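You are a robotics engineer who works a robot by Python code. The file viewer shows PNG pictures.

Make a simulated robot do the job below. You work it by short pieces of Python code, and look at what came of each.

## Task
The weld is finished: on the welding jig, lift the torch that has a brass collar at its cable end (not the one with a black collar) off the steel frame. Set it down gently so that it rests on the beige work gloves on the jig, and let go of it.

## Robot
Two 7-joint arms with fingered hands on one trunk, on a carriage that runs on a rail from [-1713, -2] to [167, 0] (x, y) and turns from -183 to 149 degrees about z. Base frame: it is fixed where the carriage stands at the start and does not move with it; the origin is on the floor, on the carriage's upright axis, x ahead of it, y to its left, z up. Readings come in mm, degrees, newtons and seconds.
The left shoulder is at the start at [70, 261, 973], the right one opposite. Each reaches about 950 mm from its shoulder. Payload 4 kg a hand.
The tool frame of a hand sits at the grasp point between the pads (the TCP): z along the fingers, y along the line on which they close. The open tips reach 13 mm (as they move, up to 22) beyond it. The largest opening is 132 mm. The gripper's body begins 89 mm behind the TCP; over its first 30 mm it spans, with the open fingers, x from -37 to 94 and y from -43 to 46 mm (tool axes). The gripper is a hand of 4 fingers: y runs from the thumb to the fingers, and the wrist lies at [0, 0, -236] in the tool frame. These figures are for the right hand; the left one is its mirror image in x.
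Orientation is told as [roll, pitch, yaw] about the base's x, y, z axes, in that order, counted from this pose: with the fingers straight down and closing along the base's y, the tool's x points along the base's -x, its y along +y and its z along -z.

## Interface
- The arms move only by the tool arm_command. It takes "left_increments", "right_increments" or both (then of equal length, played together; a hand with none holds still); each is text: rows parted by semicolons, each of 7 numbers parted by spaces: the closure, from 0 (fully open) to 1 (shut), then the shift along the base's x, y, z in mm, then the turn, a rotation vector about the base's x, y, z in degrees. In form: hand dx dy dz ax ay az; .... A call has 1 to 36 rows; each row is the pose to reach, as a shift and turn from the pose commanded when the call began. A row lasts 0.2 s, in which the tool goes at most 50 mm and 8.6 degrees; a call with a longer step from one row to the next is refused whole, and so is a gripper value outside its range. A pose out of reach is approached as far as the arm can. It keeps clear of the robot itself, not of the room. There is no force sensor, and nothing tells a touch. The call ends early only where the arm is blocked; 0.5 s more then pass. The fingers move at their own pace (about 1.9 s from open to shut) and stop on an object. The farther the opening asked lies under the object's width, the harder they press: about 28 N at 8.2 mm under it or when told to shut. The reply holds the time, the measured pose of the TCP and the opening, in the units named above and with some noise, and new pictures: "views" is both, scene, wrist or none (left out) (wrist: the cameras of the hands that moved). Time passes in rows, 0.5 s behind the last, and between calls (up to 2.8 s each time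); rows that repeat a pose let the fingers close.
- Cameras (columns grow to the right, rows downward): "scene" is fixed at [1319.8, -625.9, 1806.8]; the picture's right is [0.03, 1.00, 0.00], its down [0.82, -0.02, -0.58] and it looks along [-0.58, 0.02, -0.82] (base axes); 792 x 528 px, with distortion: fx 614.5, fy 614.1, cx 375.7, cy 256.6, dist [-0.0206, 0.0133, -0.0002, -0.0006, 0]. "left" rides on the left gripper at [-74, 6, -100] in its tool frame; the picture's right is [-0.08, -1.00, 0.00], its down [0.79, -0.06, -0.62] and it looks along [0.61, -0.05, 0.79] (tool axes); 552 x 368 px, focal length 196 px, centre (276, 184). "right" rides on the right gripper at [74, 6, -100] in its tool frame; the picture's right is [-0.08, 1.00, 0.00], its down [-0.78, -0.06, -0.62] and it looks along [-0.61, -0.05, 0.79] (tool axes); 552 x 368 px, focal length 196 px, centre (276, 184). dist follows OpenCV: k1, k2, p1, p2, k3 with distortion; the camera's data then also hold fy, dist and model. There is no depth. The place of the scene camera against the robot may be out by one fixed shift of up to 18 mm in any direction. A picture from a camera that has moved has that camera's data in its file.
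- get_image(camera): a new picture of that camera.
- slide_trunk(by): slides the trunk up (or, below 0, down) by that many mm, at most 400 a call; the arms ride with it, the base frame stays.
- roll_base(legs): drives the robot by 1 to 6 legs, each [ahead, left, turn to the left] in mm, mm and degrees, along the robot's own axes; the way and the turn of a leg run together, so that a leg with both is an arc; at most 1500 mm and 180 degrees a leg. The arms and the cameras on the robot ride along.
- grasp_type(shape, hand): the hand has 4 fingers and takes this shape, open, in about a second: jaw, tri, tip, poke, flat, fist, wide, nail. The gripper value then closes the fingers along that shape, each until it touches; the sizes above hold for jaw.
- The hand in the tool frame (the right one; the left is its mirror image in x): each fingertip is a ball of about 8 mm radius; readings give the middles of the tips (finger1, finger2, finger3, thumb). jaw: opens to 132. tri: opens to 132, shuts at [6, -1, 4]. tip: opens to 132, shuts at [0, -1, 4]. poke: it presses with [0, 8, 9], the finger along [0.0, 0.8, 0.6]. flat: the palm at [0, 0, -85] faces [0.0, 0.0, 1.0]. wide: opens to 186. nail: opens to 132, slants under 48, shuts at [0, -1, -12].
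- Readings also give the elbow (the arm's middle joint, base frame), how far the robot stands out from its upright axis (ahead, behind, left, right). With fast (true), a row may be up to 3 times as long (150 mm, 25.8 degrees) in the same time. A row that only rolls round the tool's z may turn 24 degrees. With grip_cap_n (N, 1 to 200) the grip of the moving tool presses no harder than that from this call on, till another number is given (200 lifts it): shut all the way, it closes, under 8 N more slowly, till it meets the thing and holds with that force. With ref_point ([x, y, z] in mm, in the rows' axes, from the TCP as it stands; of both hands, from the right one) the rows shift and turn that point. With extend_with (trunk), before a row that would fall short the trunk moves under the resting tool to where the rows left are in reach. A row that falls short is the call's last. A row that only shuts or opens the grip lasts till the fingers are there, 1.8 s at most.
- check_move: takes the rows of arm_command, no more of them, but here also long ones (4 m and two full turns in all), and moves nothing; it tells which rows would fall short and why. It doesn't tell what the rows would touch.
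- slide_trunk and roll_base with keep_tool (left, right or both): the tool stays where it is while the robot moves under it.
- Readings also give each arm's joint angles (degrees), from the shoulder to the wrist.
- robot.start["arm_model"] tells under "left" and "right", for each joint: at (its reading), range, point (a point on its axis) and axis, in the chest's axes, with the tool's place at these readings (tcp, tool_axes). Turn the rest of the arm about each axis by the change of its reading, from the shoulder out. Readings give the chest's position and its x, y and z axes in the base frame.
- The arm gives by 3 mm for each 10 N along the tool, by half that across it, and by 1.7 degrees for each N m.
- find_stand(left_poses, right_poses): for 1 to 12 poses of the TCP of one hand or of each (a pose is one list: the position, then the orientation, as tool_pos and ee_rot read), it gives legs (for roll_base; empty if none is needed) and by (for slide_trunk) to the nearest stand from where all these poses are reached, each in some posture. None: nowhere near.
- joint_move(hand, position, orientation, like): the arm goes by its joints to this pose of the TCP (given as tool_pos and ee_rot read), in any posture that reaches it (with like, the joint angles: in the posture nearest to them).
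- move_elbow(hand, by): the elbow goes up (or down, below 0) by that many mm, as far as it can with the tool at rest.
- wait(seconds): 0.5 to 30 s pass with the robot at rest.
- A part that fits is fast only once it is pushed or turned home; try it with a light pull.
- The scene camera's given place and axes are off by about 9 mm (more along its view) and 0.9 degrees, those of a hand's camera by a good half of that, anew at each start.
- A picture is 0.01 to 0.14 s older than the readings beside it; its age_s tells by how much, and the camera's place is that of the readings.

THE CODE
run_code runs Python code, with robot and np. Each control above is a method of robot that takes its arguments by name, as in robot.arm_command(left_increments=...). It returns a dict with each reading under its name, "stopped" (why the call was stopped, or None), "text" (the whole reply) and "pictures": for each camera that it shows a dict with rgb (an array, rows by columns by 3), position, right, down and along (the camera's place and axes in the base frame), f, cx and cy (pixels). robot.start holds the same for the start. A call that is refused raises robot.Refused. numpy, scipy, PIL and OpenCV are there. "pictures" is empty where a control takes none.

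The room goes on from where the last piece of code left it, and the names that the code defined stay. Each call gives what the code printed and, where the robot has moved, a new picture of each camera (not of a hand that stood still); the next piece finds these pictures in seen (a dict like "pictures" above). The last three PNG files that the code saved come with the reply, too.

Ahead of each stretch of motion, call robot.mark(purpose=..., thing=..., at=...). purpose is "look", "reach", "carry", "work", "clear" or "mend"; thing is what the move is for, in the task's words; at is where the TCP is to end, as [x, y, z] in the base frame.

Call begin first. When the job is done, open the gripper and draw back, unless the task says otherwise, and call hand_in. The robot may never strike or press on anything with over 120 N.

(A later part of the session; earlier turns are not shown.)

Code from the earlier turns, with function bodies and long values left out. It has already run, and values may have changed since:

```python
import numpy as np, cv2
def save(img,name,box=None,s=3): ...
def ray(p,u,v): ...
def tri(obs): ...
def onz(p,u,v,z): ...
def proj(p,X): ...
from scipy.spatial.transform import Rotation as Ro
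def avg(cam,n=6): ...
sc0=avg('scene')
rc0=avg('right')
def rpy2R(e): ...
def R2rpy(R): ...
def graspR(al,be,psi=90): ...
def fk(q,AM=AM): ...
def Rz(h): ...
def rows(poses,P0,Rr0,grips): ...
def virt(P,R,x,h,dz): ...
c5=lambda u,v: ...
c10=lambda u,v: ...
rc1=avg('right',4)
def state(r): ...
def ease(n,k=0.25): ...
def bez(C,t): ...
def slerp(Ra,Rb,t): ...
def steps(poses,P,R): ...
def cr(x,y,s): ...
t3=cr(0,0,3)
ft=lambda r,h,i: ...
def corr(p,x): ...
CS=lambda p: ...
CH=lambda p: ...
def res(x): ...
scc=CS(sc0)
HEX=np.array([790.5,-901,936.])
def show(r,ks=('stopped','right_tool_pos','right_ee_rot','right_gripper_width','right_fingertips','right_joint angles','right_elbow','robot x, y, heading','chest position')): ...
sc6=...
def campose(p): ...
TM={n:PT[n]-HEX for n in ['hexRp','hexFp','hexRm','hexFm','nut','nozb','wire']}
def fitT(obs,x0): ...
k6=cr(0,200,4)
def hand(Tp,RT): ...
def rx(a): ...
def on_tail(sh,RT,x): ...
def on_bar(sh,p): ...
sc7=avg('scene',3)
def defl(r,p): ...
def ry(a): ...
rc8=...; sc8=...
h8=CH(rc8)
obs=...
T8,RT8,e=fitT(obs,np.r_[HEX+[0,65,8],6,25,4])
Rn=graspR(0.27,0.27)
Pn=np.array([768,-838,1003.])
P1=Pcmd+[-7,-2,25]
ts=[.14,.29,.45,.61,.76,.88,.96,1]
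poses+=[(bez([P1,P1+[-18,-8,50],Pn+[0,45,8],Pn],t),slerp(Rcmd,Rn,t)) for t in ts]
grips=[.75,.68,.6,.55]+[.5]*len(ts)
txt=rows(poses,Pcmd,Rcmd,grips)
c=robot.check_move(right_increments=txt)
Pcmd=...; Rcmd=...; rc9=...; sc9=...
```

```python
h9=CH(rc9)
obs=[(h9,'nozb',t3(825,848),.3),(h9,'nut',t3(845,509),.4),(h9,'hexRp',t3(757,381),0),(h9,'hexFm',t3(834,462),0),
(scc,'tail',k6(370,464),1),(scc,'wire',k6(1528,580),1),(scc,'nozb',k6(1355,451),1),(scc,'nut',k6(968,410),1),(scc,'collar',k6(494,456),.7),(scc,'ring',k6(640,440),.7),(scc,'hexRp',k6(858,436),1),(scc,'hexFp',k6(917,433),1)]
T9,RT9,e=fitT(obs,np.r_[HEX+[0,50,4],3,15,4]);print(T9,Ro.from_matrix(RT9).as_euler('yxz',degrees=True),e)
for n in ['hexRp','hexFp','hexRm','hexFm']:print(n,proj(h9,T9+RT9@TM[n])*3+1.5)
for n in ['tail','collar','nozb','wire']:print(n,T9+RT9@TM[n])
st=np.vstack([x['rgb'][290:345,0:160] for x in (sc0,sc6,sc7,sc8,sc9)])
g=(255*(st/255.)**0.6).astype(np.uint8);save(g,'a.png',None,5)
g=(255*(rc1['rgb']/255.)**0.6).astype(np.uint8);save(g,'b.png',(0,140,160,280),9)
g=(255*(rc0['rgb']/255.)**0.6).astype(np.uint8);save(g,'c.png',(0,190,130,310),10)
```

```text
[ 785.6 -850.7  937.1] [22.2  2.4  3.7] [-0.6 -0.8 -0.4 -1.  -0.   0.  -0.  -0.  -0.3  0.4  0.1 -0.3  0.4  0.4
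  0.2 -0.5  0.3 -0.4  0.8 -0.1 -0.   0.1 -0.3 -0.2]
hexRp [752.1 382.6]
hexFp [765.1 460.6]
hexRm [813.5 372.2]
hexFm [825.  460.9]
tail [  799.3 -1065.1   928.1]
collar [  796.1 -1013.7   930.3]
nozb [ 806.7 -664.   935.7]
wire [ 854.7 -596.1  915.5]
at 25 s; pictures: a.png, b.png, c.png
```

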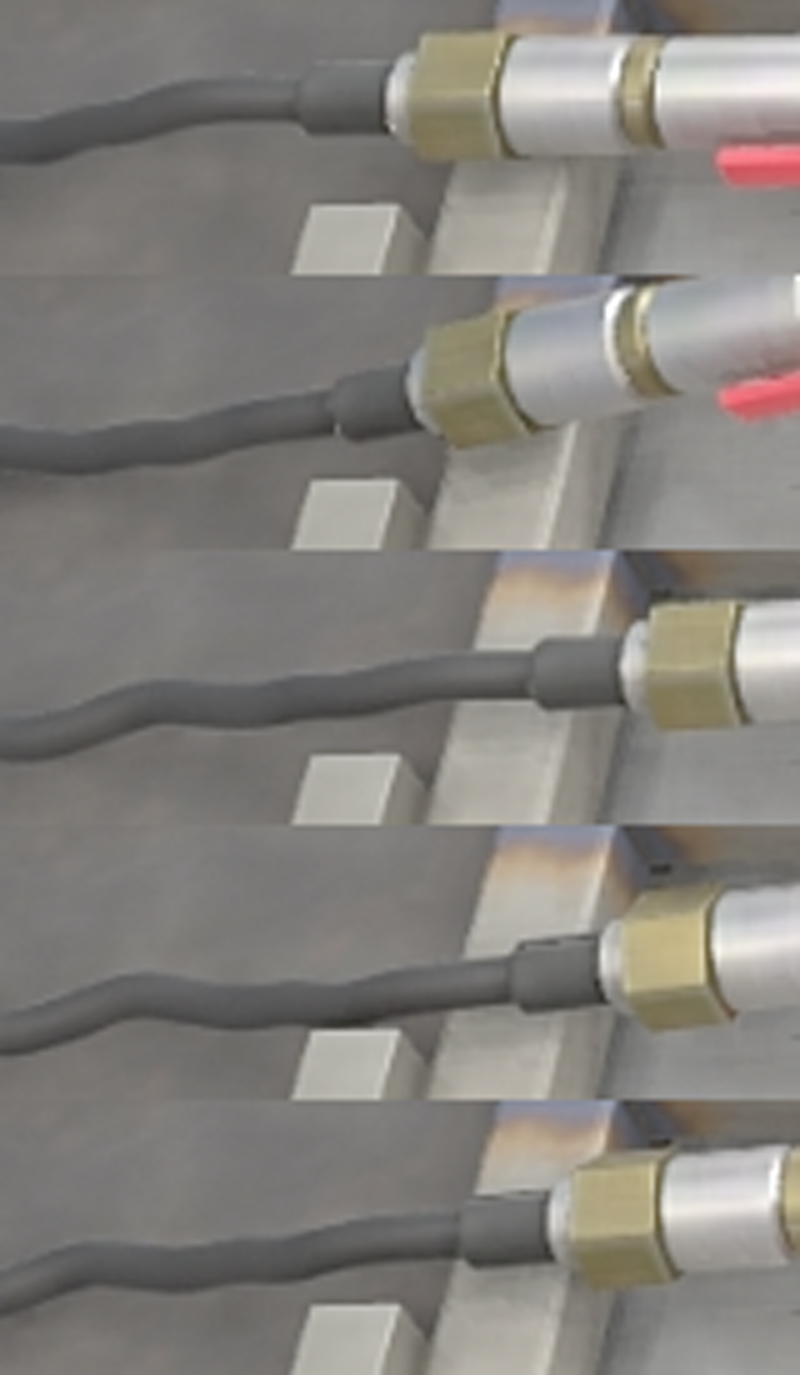

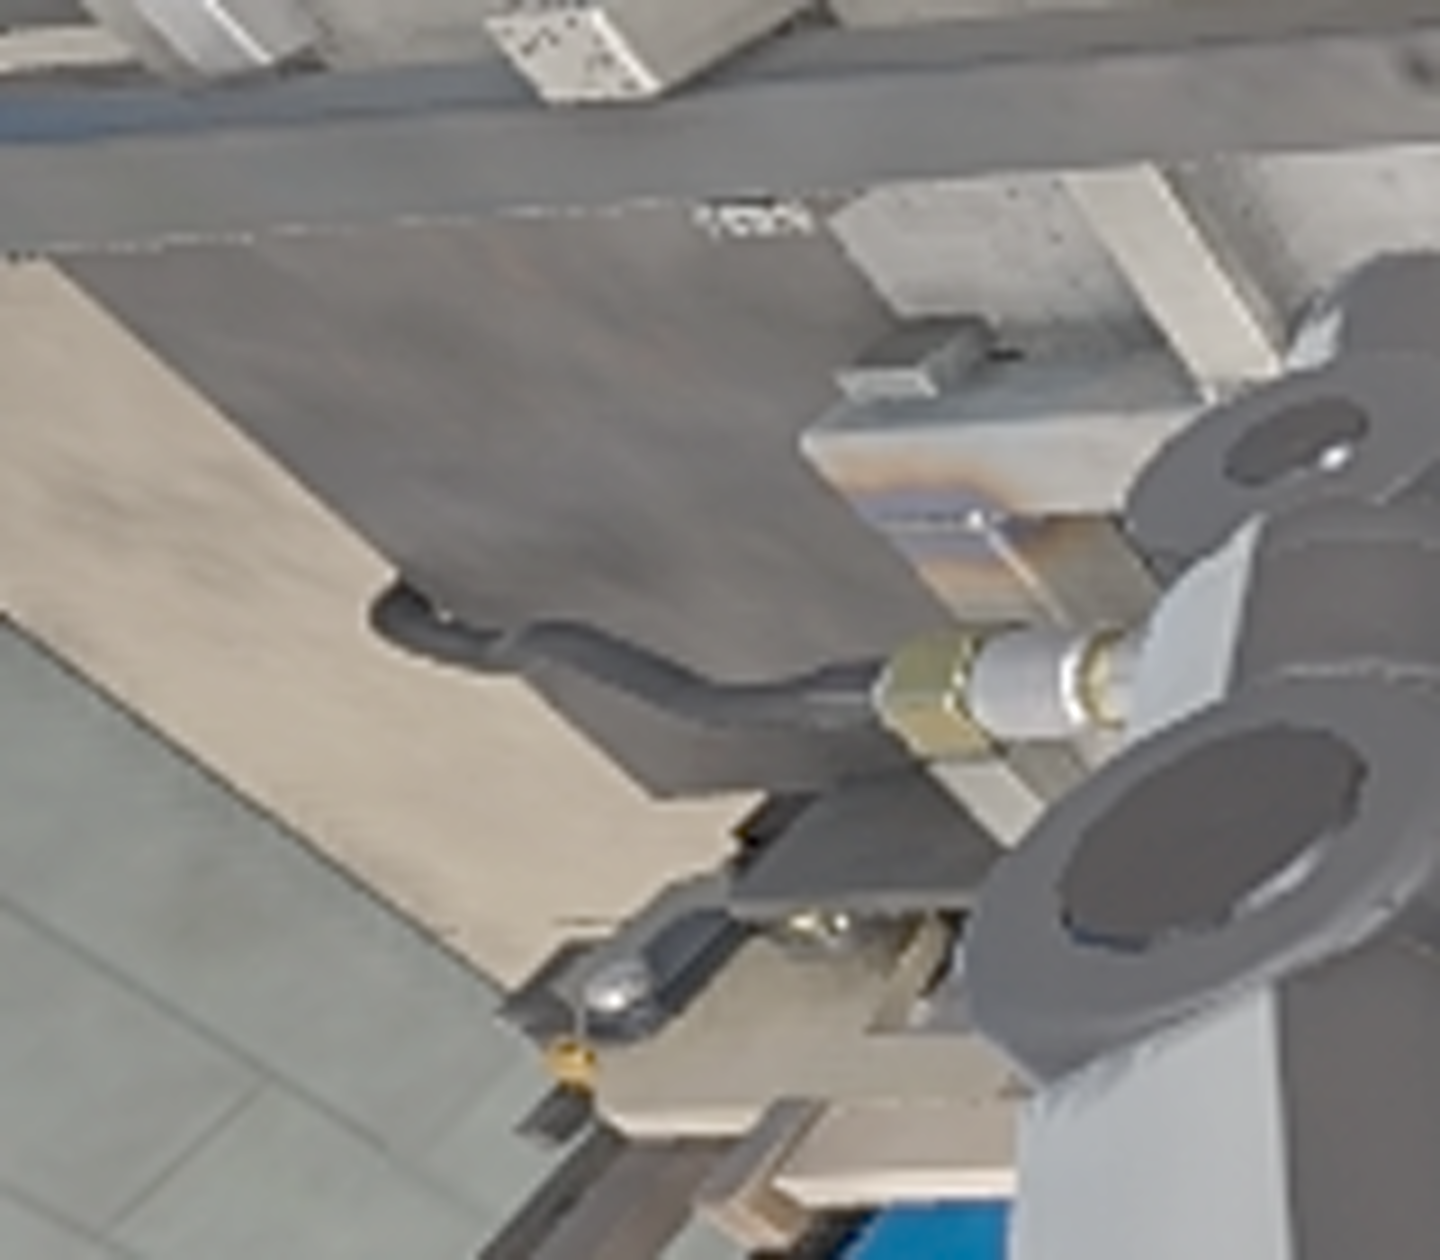

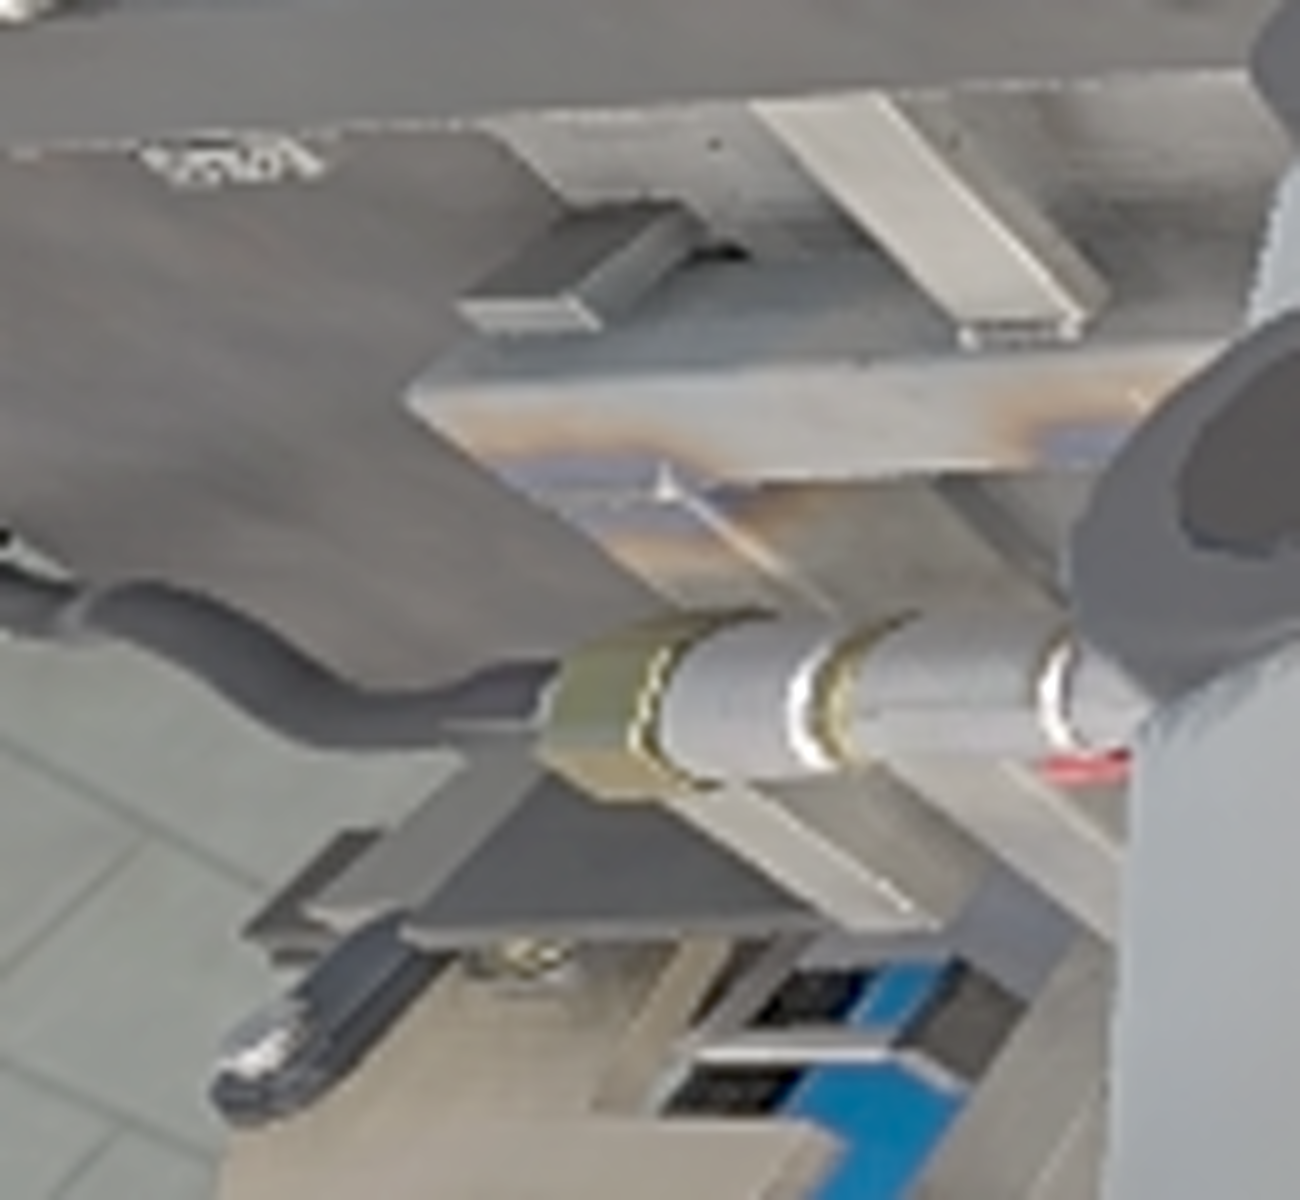

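```python
obs=[(h9,'nozb',t3(825,848),.3),(h9,'nut',t3(845,509),.4),(h9,'hexRp',t3(757,381),.5),(h9,'hexFm',t3(834,462),.5),(h9,'hexRm',t3(824,373),.5),(h9,'hexFp',t3(771,463),.5),
(scc,'tail',k6(370,464),1),(scc,'wire',k6(1528,580),1),(scc,'nozb',k6(1355,451),1),(scc,'nut',k6(968,410),1),(scc,'collar',k6(494,456),.7),(scc,'ring',k6(640,440),.7),(scc,'hexRp',k6(858,436),1),(scc,'hexFp',k6(917,433),1)]
T9,RT9,e=fitT(obs,np.r_[HEX+[0,50,4],3,15,4]);eu=Ro.from_matrix(RT9).as_euler('yxz',degrees=True);print(T9,eu,e)
B9=Rz(eu[2])@rx(eu[1]);sig=np.radians(30-(eu[0]-3.5))
for al in [.2,.24,.28,.32]:
    be=np.sqrt(1-al*al)*np.sin(sig);Rg2=B9@graspR(al,be);Pg2=T9+B9@[0,1,0]-4.8*Rg2[:,2]
    W=Pg2-236*Rg2[:,2];print(al,be,Pg2,W,np.hypot(W[0]-166,W[1]))
```

```text
[ 785.1 -850.7  935.5] [19.2  2.   3.8] [-0.5 -1.   0.  -1.2 -0.   0.2 -0.2 -0.4 -0.4 -0.2 -0.2 -0.5 -0.2  0.4
  0.1 -0.3  0.5  0.5  0.4 -0.3  0.4 -0.4  0.9 -0.1  0.2 -0.3 -0.1 -0.7]
0.2 0.24119588644778353 [ 783.8 -848.9  940.1] [ 724.5 -813.6 1165.8] 986.7886500347784
0.24 0.23897469660882023 [ 783.8 -848.7  940.1] [ 724.4 -803.8 1164. ] 978.7367807433873
0.28 0.23632273994213676 [ 783.8 -848.5  940.1] [ 724.4 -794.1 1161.9] 970.7569279329331
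0.32 0.23322532243042457 [ 783.8 -848.4  940. ] [ 724.5 -784.3 1159.3] 962.8529659047326
at 25 s; pictures: none, as the robot has not moved
```

```python
al=.31;be=np.sqrt(1-al*al)*np.sin(sig);Rg2=B9@graspR(al,be);Pg2=T9+B9@[0,1,0]-4.8*Rg2[:,2]+[0,0,.7]
ts=ease(7,.35)
poses=[(Pcmd+(Pg2-Pcmd)*t,slerp(Rcmd,Rg2,min(1,t*1.5))) for t in ts];grips=[min(.58,.5+.12*t) for t in ts]
poses+=[poses[-1]];grips+=[1]
txt=rows(poses,Pcmd,Rcmd,grips)
c=robot.check_move(right_increments=txt);print(c['text'])
if 'every row' in c['text']:
    robot.mark(purpose="mend",thing="torch with the brass collar",at=[float(v) for v in Pg2])
    r=robot.arm_command(right_increments=txt);r10=r;show(r);Pcmd,Rcmd=poses[-1]
    rc10=avg('right',3);sc10=avg('scene',3);defl(r,rc10)
    save(rc10['rgb'],'a.png',None,3);save(sc10['rgb'],'b.png',(0,200,480,380),4)
```

```text
every row is in reach
right fingertips at the last pose, as now bent (base frame): [[746.0, -873.0, 931.0], [745.0, -851.0, 925.0], [746.0, -829.0, 918.0], [825.0, -846.0, 946.0]]
stopped None
right_tool_pos [783.1, -848.0, 940.0]
right_ee_rot [-14.8, 15.6, 89.3]
right_gripper_width 34.6
right_fingertips [[22.2, 20.0, 4.6], [0.7, 27.5, 4.6], [-22.8, 17.9, 4.5], [-0.5, -30.7, 3.3]]
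right_joint angles [-25.0, 98.4, -2.6, 20.2, -59.9, 66.6, -51.4]
right_elbow [482.7, -554.7, 1156.9]
robot x, y, heading [166.2, 0.1, 18.8]
chest position [164.4, -0.4, 1121.8]
tcp dev [-0.7  0.4 -0.7] by cam [-1.7 -1.2 -0.1] rot [-0.15, -0.01, 0.09] [-0.15, 0.06, -0.1]
at 28 s; pictures: scene, right, a.png, b.png
```

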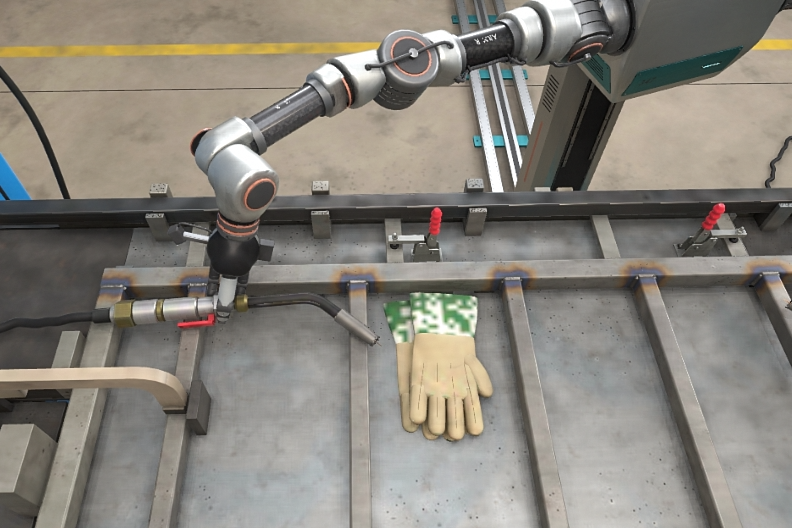

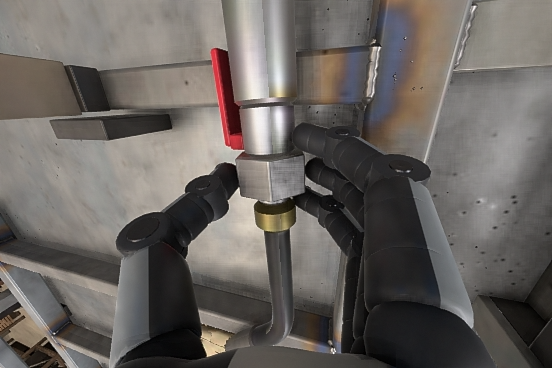

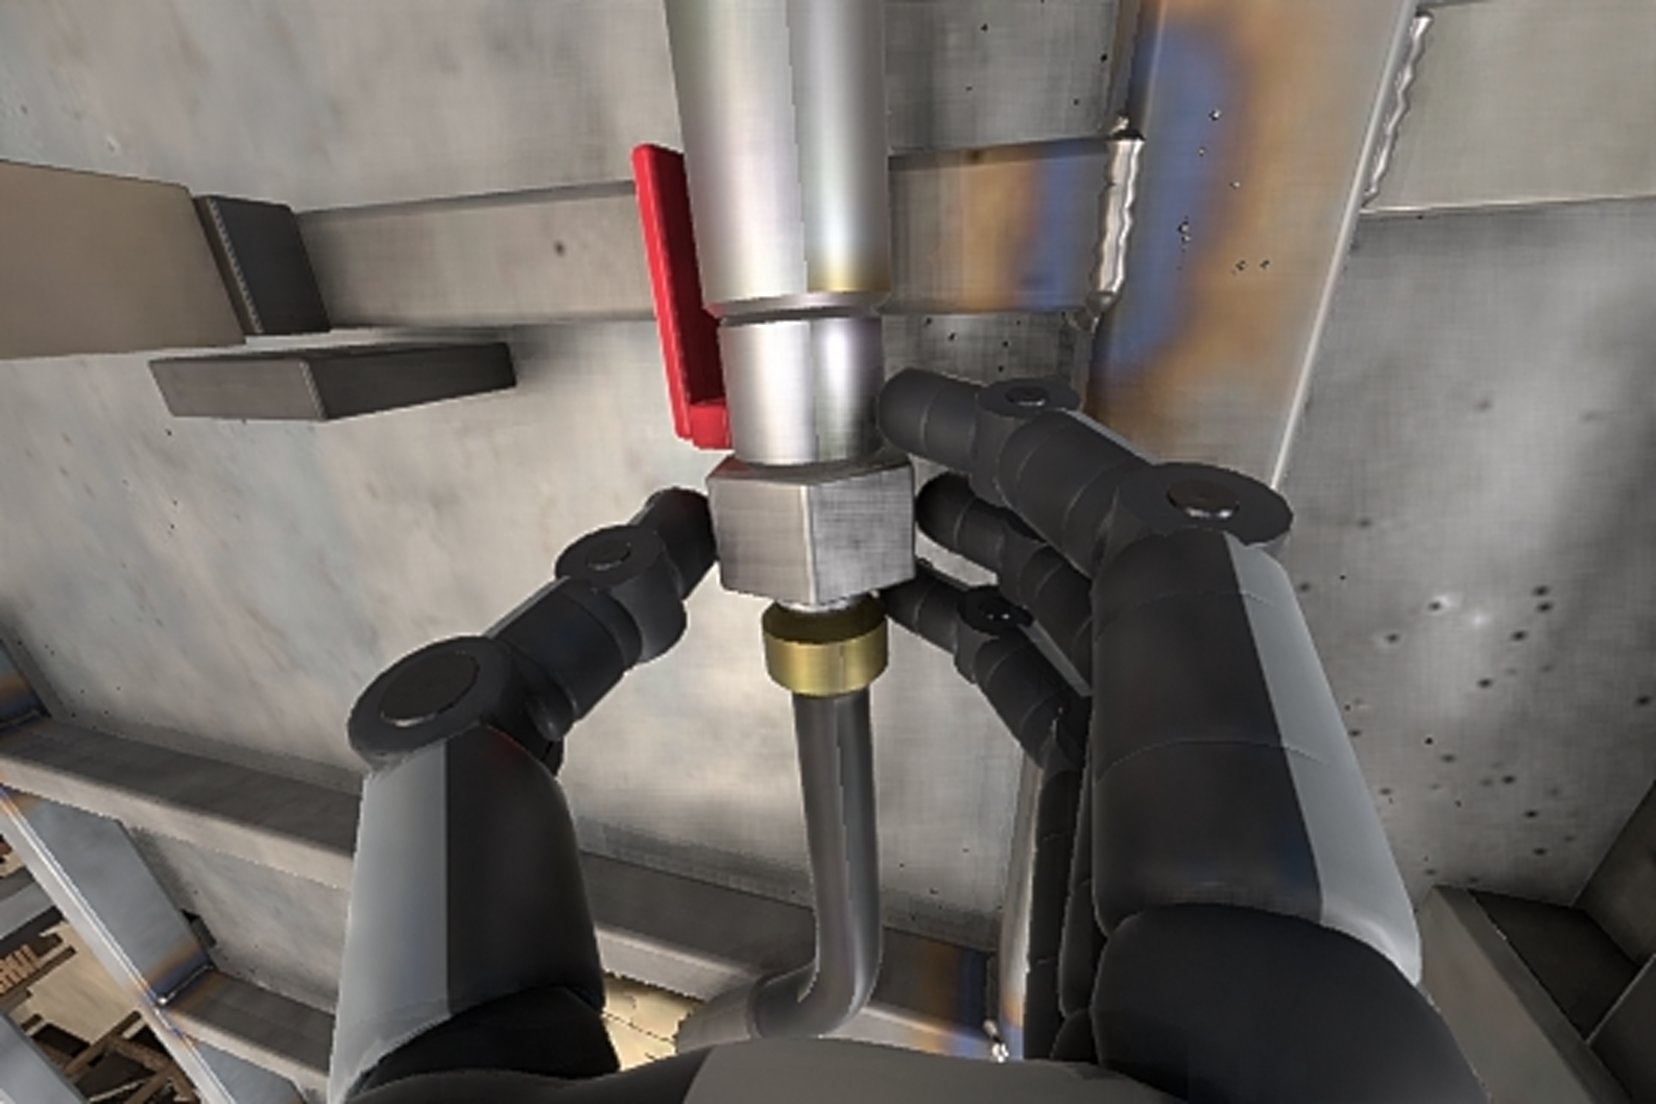

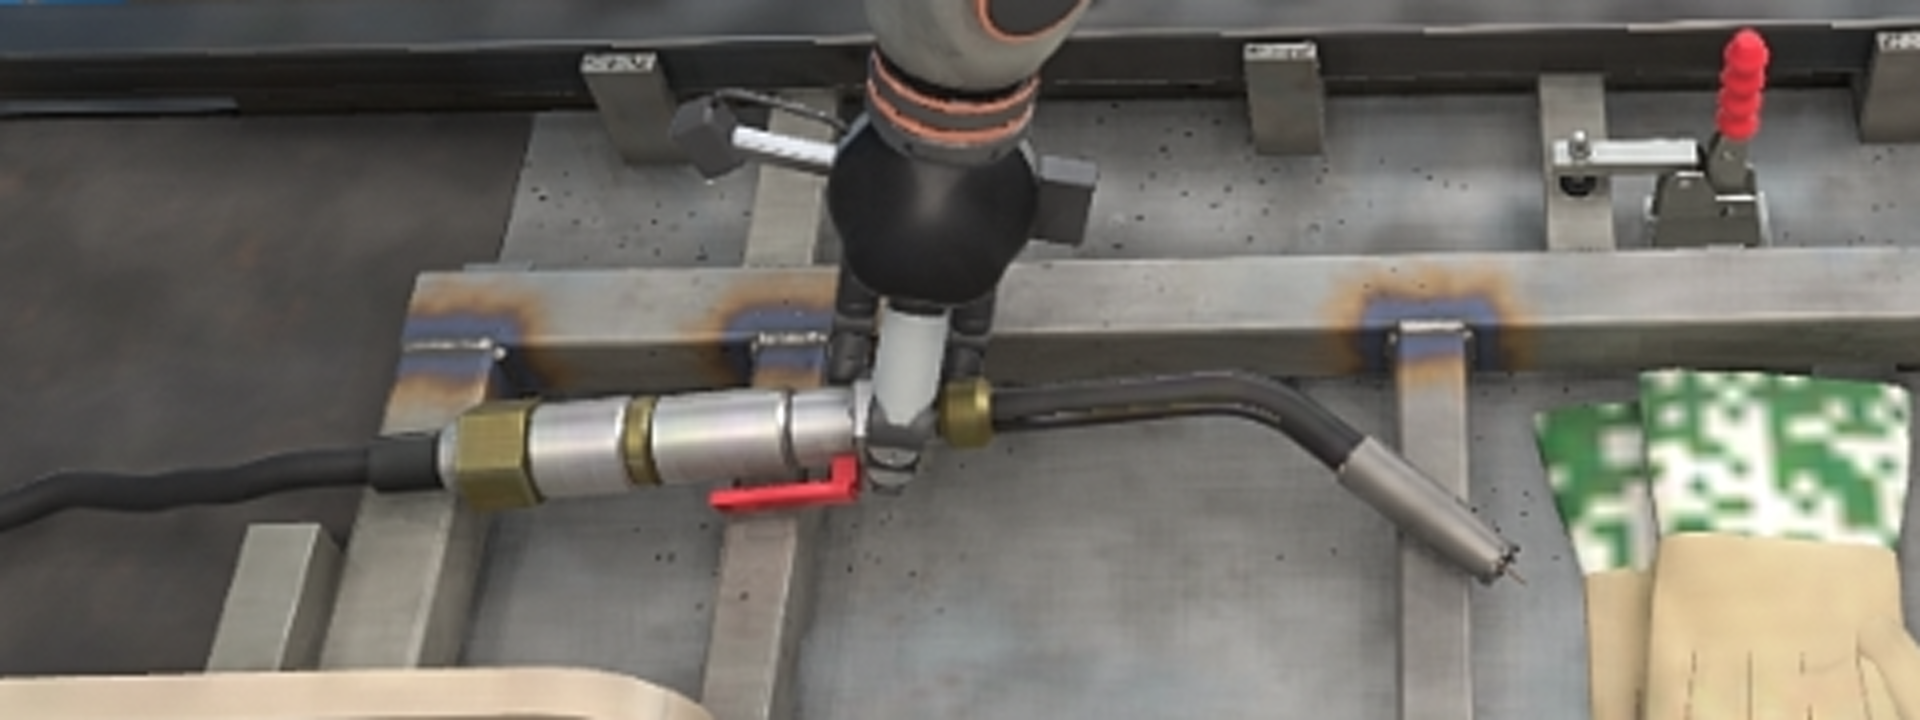

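```python
Pact=Pcmd+[-.5,0,-.3];pin=RT9.T@(Pact-T9);Rin=RT9.T@Rcmd;print(pin)
def slidepose(sh,p,ro,yw,x,zbar=933.4):
    RT=Rz(yw)@rx(p)@ry(ro);s=(11-sh) if p<=0 else (-17-sh)
    return np.array([x,-901+sh,zbar-s*np.sin(np.radians(p))]),RT
poses=[]
for sh,p,ro,yw,x,dy,dz in [(54,1.8,15,3.6,785.5,1,0),(60,1.2,9,3.2,786.5,2.5,0),(68,.3,3,2.8,787.5,3.5,0),(77,-.9,-1,2.4,788.5,3.5,-.5),(87,-1.3,-1.5,2,789.5,3.5,-.5),(97,-1.4,-1.5,1.8,790.5,3.5,0),(106,-1.5,-.5,1.6,791,3.5,.5),(112,-1.6,1,1.5,791,3.5,.8)]:
    P,R=hand(*slidepose(sh,p,ro,yw,x));poses.append((P+[.5,dy,dz],R))
for P,R in poses:print(P,R2rpy(R),[np.round(P+R@np.array(X)).tolist() for X in ([22,20,5],[-23,18,5],[-23,42,-46])])
print(steps(poses,Pcmd,Rcmd))
txt=rows(poses,Pcmd,Rcmd,[1]*len(poses))
c=robot.check_move(right_increments=txt);print(c['text'])
if 'every row' in c['text']:
    robot.mark(purpose="mend",thing="torch with the brass collar",at=[791,-695,930])
    r=robot.arm_command(right_increments=txt);r11=r;show(r);Pcmd,Rcmd=poses[-1]
    rc11=avg('right',3);sc11=avg('scene',3);defl(r,rc11)
    save(rc11['rgb'],'a.png',None,3);save(sc11['rgb'],'b.png',(0,200,480,380),4)
```

```text
[-3.1  2.5  4. ]
[ 783.9 -843.7  940.4] [-19.2  15.3  87.7] [[766.0, -867.0, 935.0], [769.0, -824.0, 924.0], [730.0, -812.0, 963.0]]
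[ 784.4 -836.2  939.5] [-25.4  15.2  85.5] [[767.0, -860.0, 933.0], [772.0, -816.0, 922.0], [729.0, -803.0, 956.0]]
[ 785.  -827.1  938. ] [-31.7  15.2  83.4] [[768.0, -850.0, 930.0], [775.0, -807.0, 919.0], [729.0, -794.0, 948.0]]
[ 785.7 -818.   935.8] [-36.   15.7  81.9] [[769.0, -841.0, 927.0], [777.0, -798.0, 915.0], [729.0, -784.0, 942.0]]
[ 786.7 -808.   935.1] [-36.6  16.   81.3] [[770.0, -831.0, 926.0], [778.0, -788.0, 915.0], [730.0, -774.0, 940.0]]
[ 787.7 -798.   935.2] [-36.6  16.1  81.1] [[771.0, -821.0, 926.0], [779.0, -778.0, 915.0], [731.0, -763.0, 940.0]]
[ 788.3 -789.   935.3] [-35.6  16.4  81.2] [[771.0, -812.0, 926.0], [779.0, -769.0, 915.0], [732.0, -754.0, 941.0]]
[ 788.4 -782.9  935.4] [-34.1  16.7  81.5] [[771.0, -806.0, 927.0], [779.0, -763.0, 915.0], [732.0, -748.0, 943.0]]
[10.1  6.1]
every row is in reach
right fingertips at the last pose, as now bent (base frame): [[771.0, -806.0, 926.0], [768.0, -785.0, 916.0], [779.0, -763.0, 914.0], [816.0, -782.0, 948.0]]
stopped None
right_tool_pos [786.6, -806.6, 932.6]
right_ee_rot [-35.1, 18.1, 80.9]
right_gripper_width 30.2
right_fingertips [[23.0, 19.1, 6.2], [-0.5, 23.6, 5.1], [-23.4, 15.9, 4.6], [0.3, -28.8, 2.7]]
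right_joint angles [37.2, 112.0, -71.8, 63.2, -59.7, 32.0, -28.1]
right_elbow [374.3, -582.9, 1213.5]
robot x, y, heading [166.3, 0.0, 18.7]
chest position [164.7, -6.8, 1119.8]
tcp dev [ -1.8 -23.7  -2.8] by cam [ -2.2 -23.   -1.3] rot [-1.5, -0.72, -0.29] [-1.34, -0.55, -0.37]
at 31 s; pictures: scene, right, left, a.png, b.png
```

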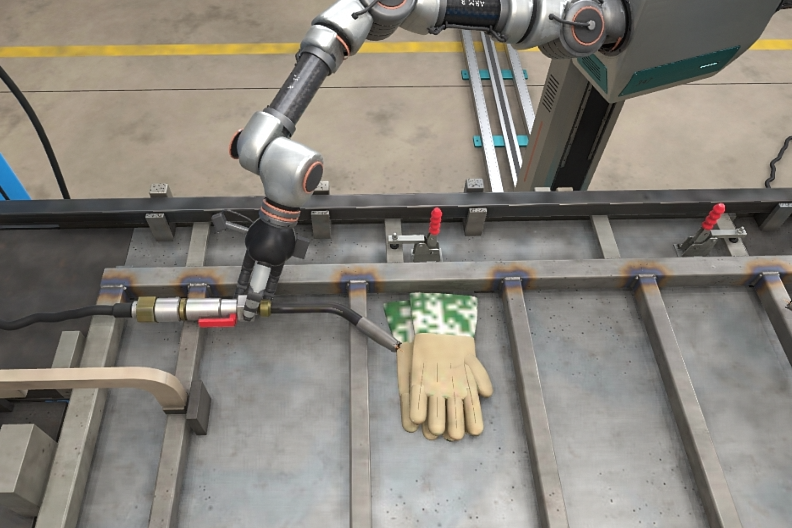

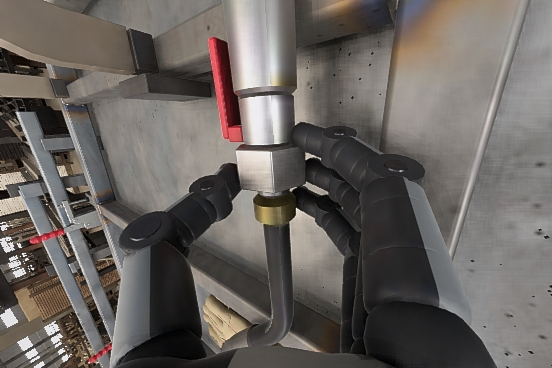

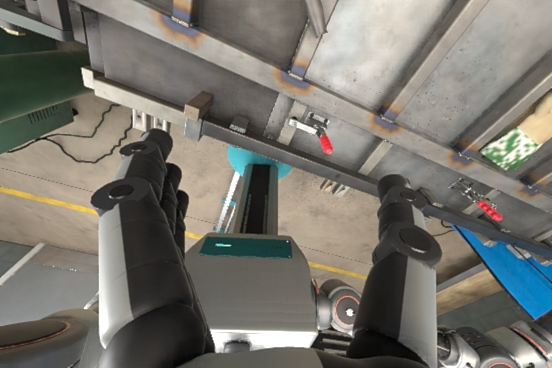

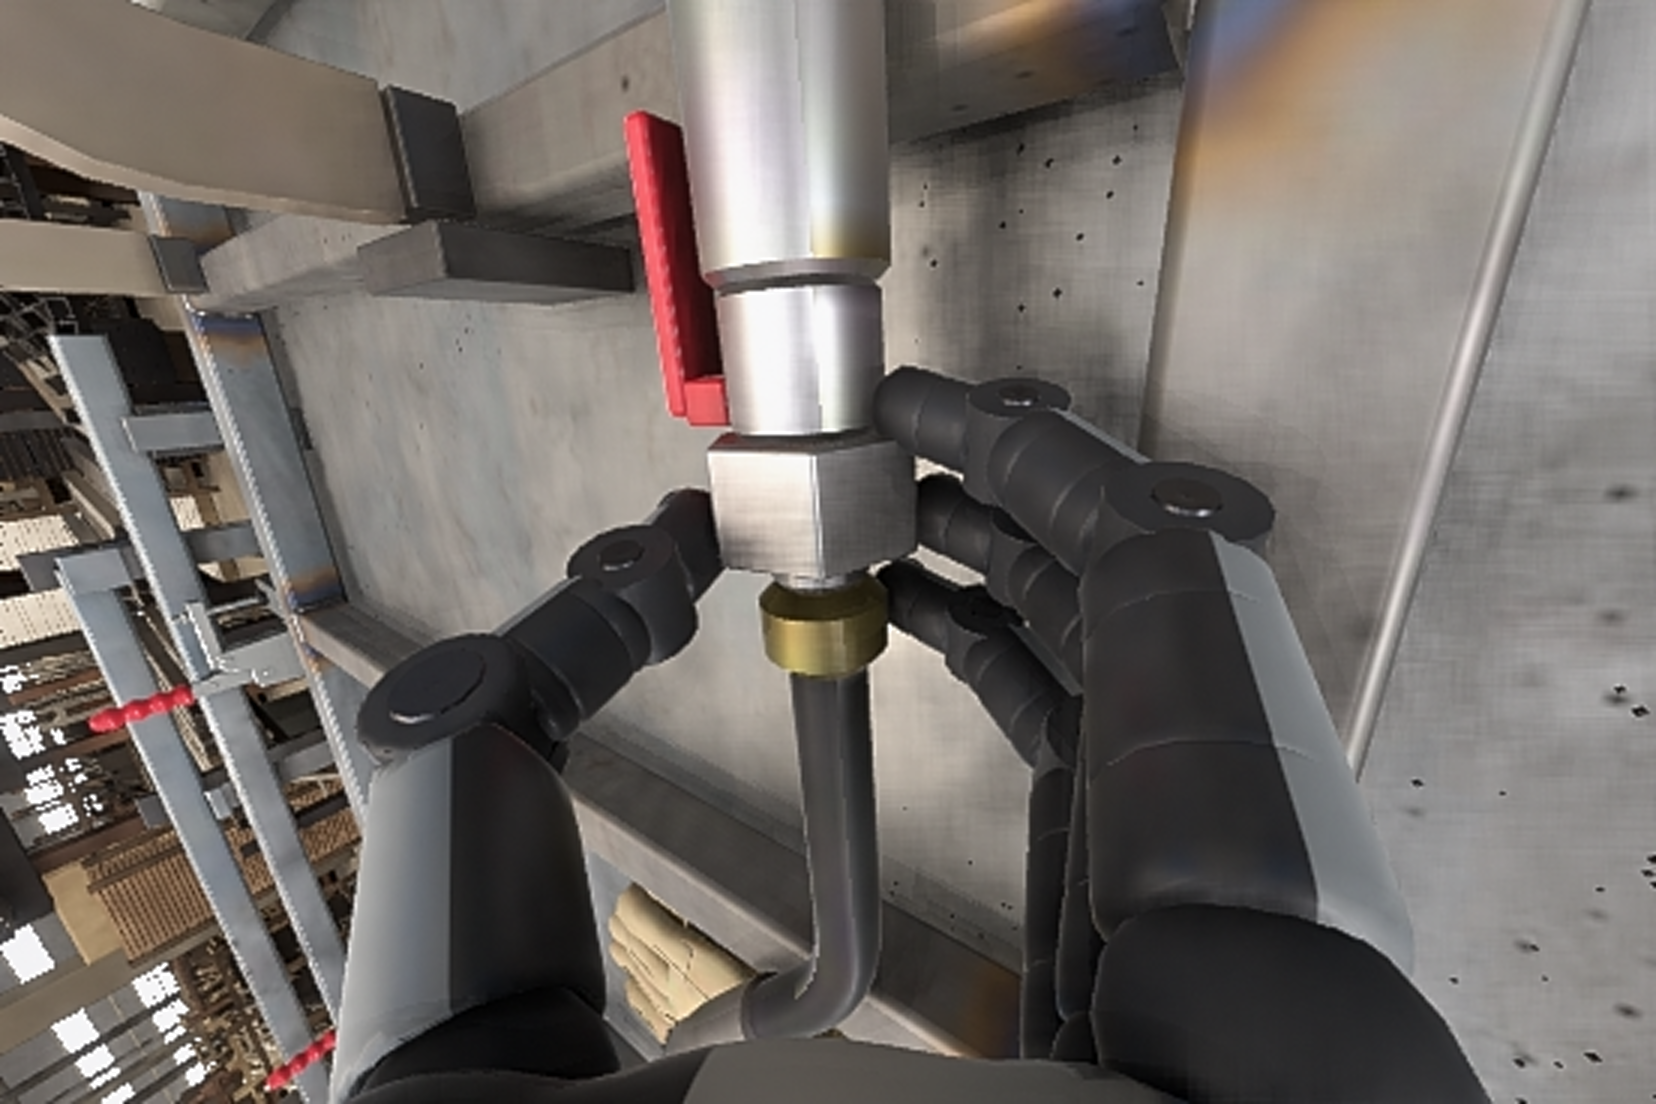

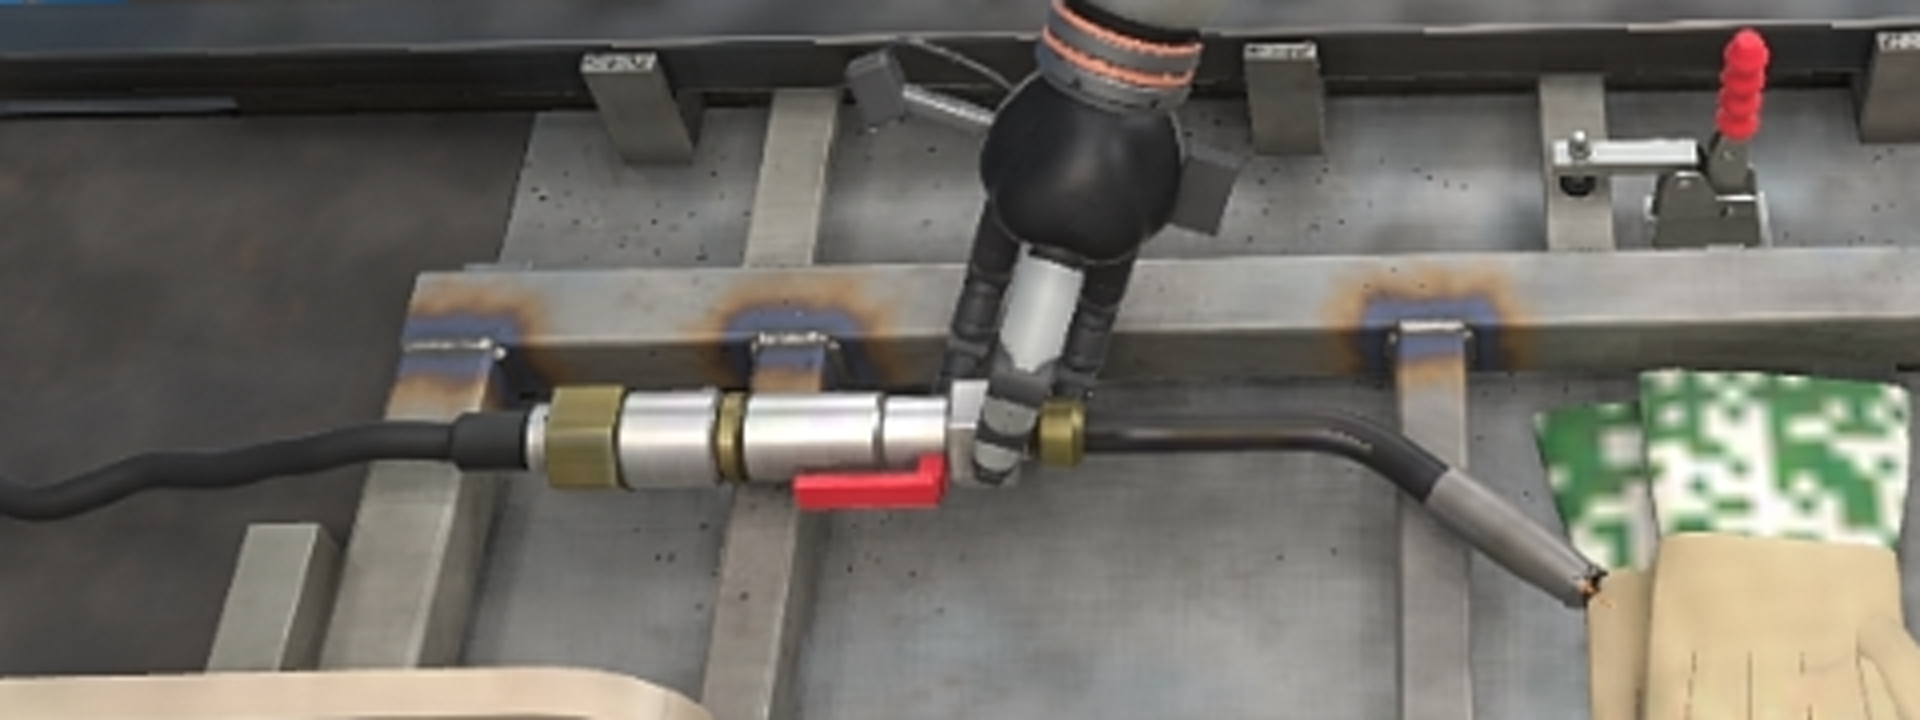

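```python
h11=CH(rc11)
obs=[(h11,'nozb',t3(750,1010),.1),(h11,'nut',t3(824,618),.4),(h11,'hexRp',t3(709,450),.5),(h11,'hexFm',t3(822,577),.5),(h11,'hexRm',t3(816,455),.5),(h11,'hexFp',t3(722,571),.5),
(scc,'tail',k6(455,441),1),(scc,'wire',k6(1610,600),1),(scc,'nozb',k6(1440,483),1),(scc,'nut',k6(1062,432),1),(scc,'collar',k6(584,437),.7),(scc,'ring',k6(730,436),.7),(scc,'hexRp',k6(949,429),1),(scc,'hexRm',k6(951,381),1)]
T11,RT11,e=fitT(obs,np.r_[HEX+[0,87,0],0,0,0]);print(T11,Ro.from_matrix(RT11).as_euler('yxz',degrees=True),e)
for n in ['tail','collar','ring','nozb','wire']:print(n,T11+RT11@TM[n])
print(r11['text'])
b1=cr(0,140,9)
print('edge',onz(CH(rc1),*b1(520,650),875),onz(CH(rc1),*b1(60,260),868),onz(CH(rc1),*b1(650,797),868))
print(tri([(CH(rc1),*b1(515,645)),(CH(rc0),*cr(0,190,10)(75,610))]))
g=(255*(sc11['rgb']/255.)**0.7).astype(np.uint8);save(g,'a.png',(90,270,250,345),11)
st=np.vstack([x['rgb'][290:345,0:160] for x in (sc7,sc10,sc11)])
g=(255*(st/255.)**0.6).astype(np.uint8);save(g,'b.png',None,7)
dd=np.abs(sc11['rgb'].astype(int)-sc0['rgb']).sum(2);save(np.clip(dd*3,0,255).astype(np.uint8),'c.png',None,2)
```

```text
[ 790.5 -813.6  931.1] [-6.6 -1.4  0.8] [ 0.2  0.4 -0.2 -0.8 -0.5 -0.1  0.2 -0.5 -0.1 -1.6 -0.3 -1.4  0.1 -0.1
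  1.2  0.4  1.5  0.1 -0.  -0.7  0.   0.3  0.9 -0.   0.8 -1.8  1.4 -0.2]
tail [  793.4 -1028.5   936.4]
collar [ 792.7 -977.   935.1]
ring [ 791.9 -916.5  933.6]
nozb [ 821.2 -628.3  934.5]
wire [ 877.2 -563.6  938.2]
time_s: 30.9
left_tool_pos: [710.6, 111.2, 1238.7]
left_ee_rot: [0.3, -0.1, 18.7]
left_gripper_width: 131.9
left_shape: jaw
left_fingertips: [[-23.3, 73.9, 3.9], [0.1, 74.6, 5.0], [22.2, 74.5, 5.2], [0.6, -75.6, 4.2]]
left_joint angles: [123.7, -9.4, -90.0, 29.9, -67.0, 115.4, -45.4]
left_elbow: [463.3, 280.3, 1322.5]
right_tool_pos: [786.6, -806.6, 932.6]
right_ee_rot: [-35.1, 18.1, 80.9]
right_gripper_width: 30.2
right_shape: jaw
right_fingertips: [[23.0, 19.1, 6.2], [-0.5, 23.6, 5.1], [-23.4, 15.9, 4.6], [0.3, -28.8, 2.7]]
right_joint angles: [37.2, 112.0, -71.8, 63.2, -59.7, 32.0, -28.1]
right_elbow: [374.3, -582.9, 1213.5]
right joints allow a turn about the tool's z of: [300.0, -150.0]
trunk travel left (down, up): [-598.0, 342.0]
robot x, y, heading: [166.3, 0.0, 18.7]
stands out: [653.0, 2016.0, 784.0, 994.0]
chest position: [164.7, -6.8, 1119.8]
chest axes: [[0.947, 0.3214, 0.0021], [-0.3214, 0.9469, 0.0065], [0.0001, -0.0069, 1.0]]
edge [  822.8 -1314.2   875. ] [  639.  -1334.6   868. ] [  920.5 -1341.1   868. ]
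(array([  788.3, -1258.3,   908. ]), [np.float64(1.5696416245359883), np.float64(1.5696416245358564)])
at 31 s; pictures: a.png, b.png, c.png
```

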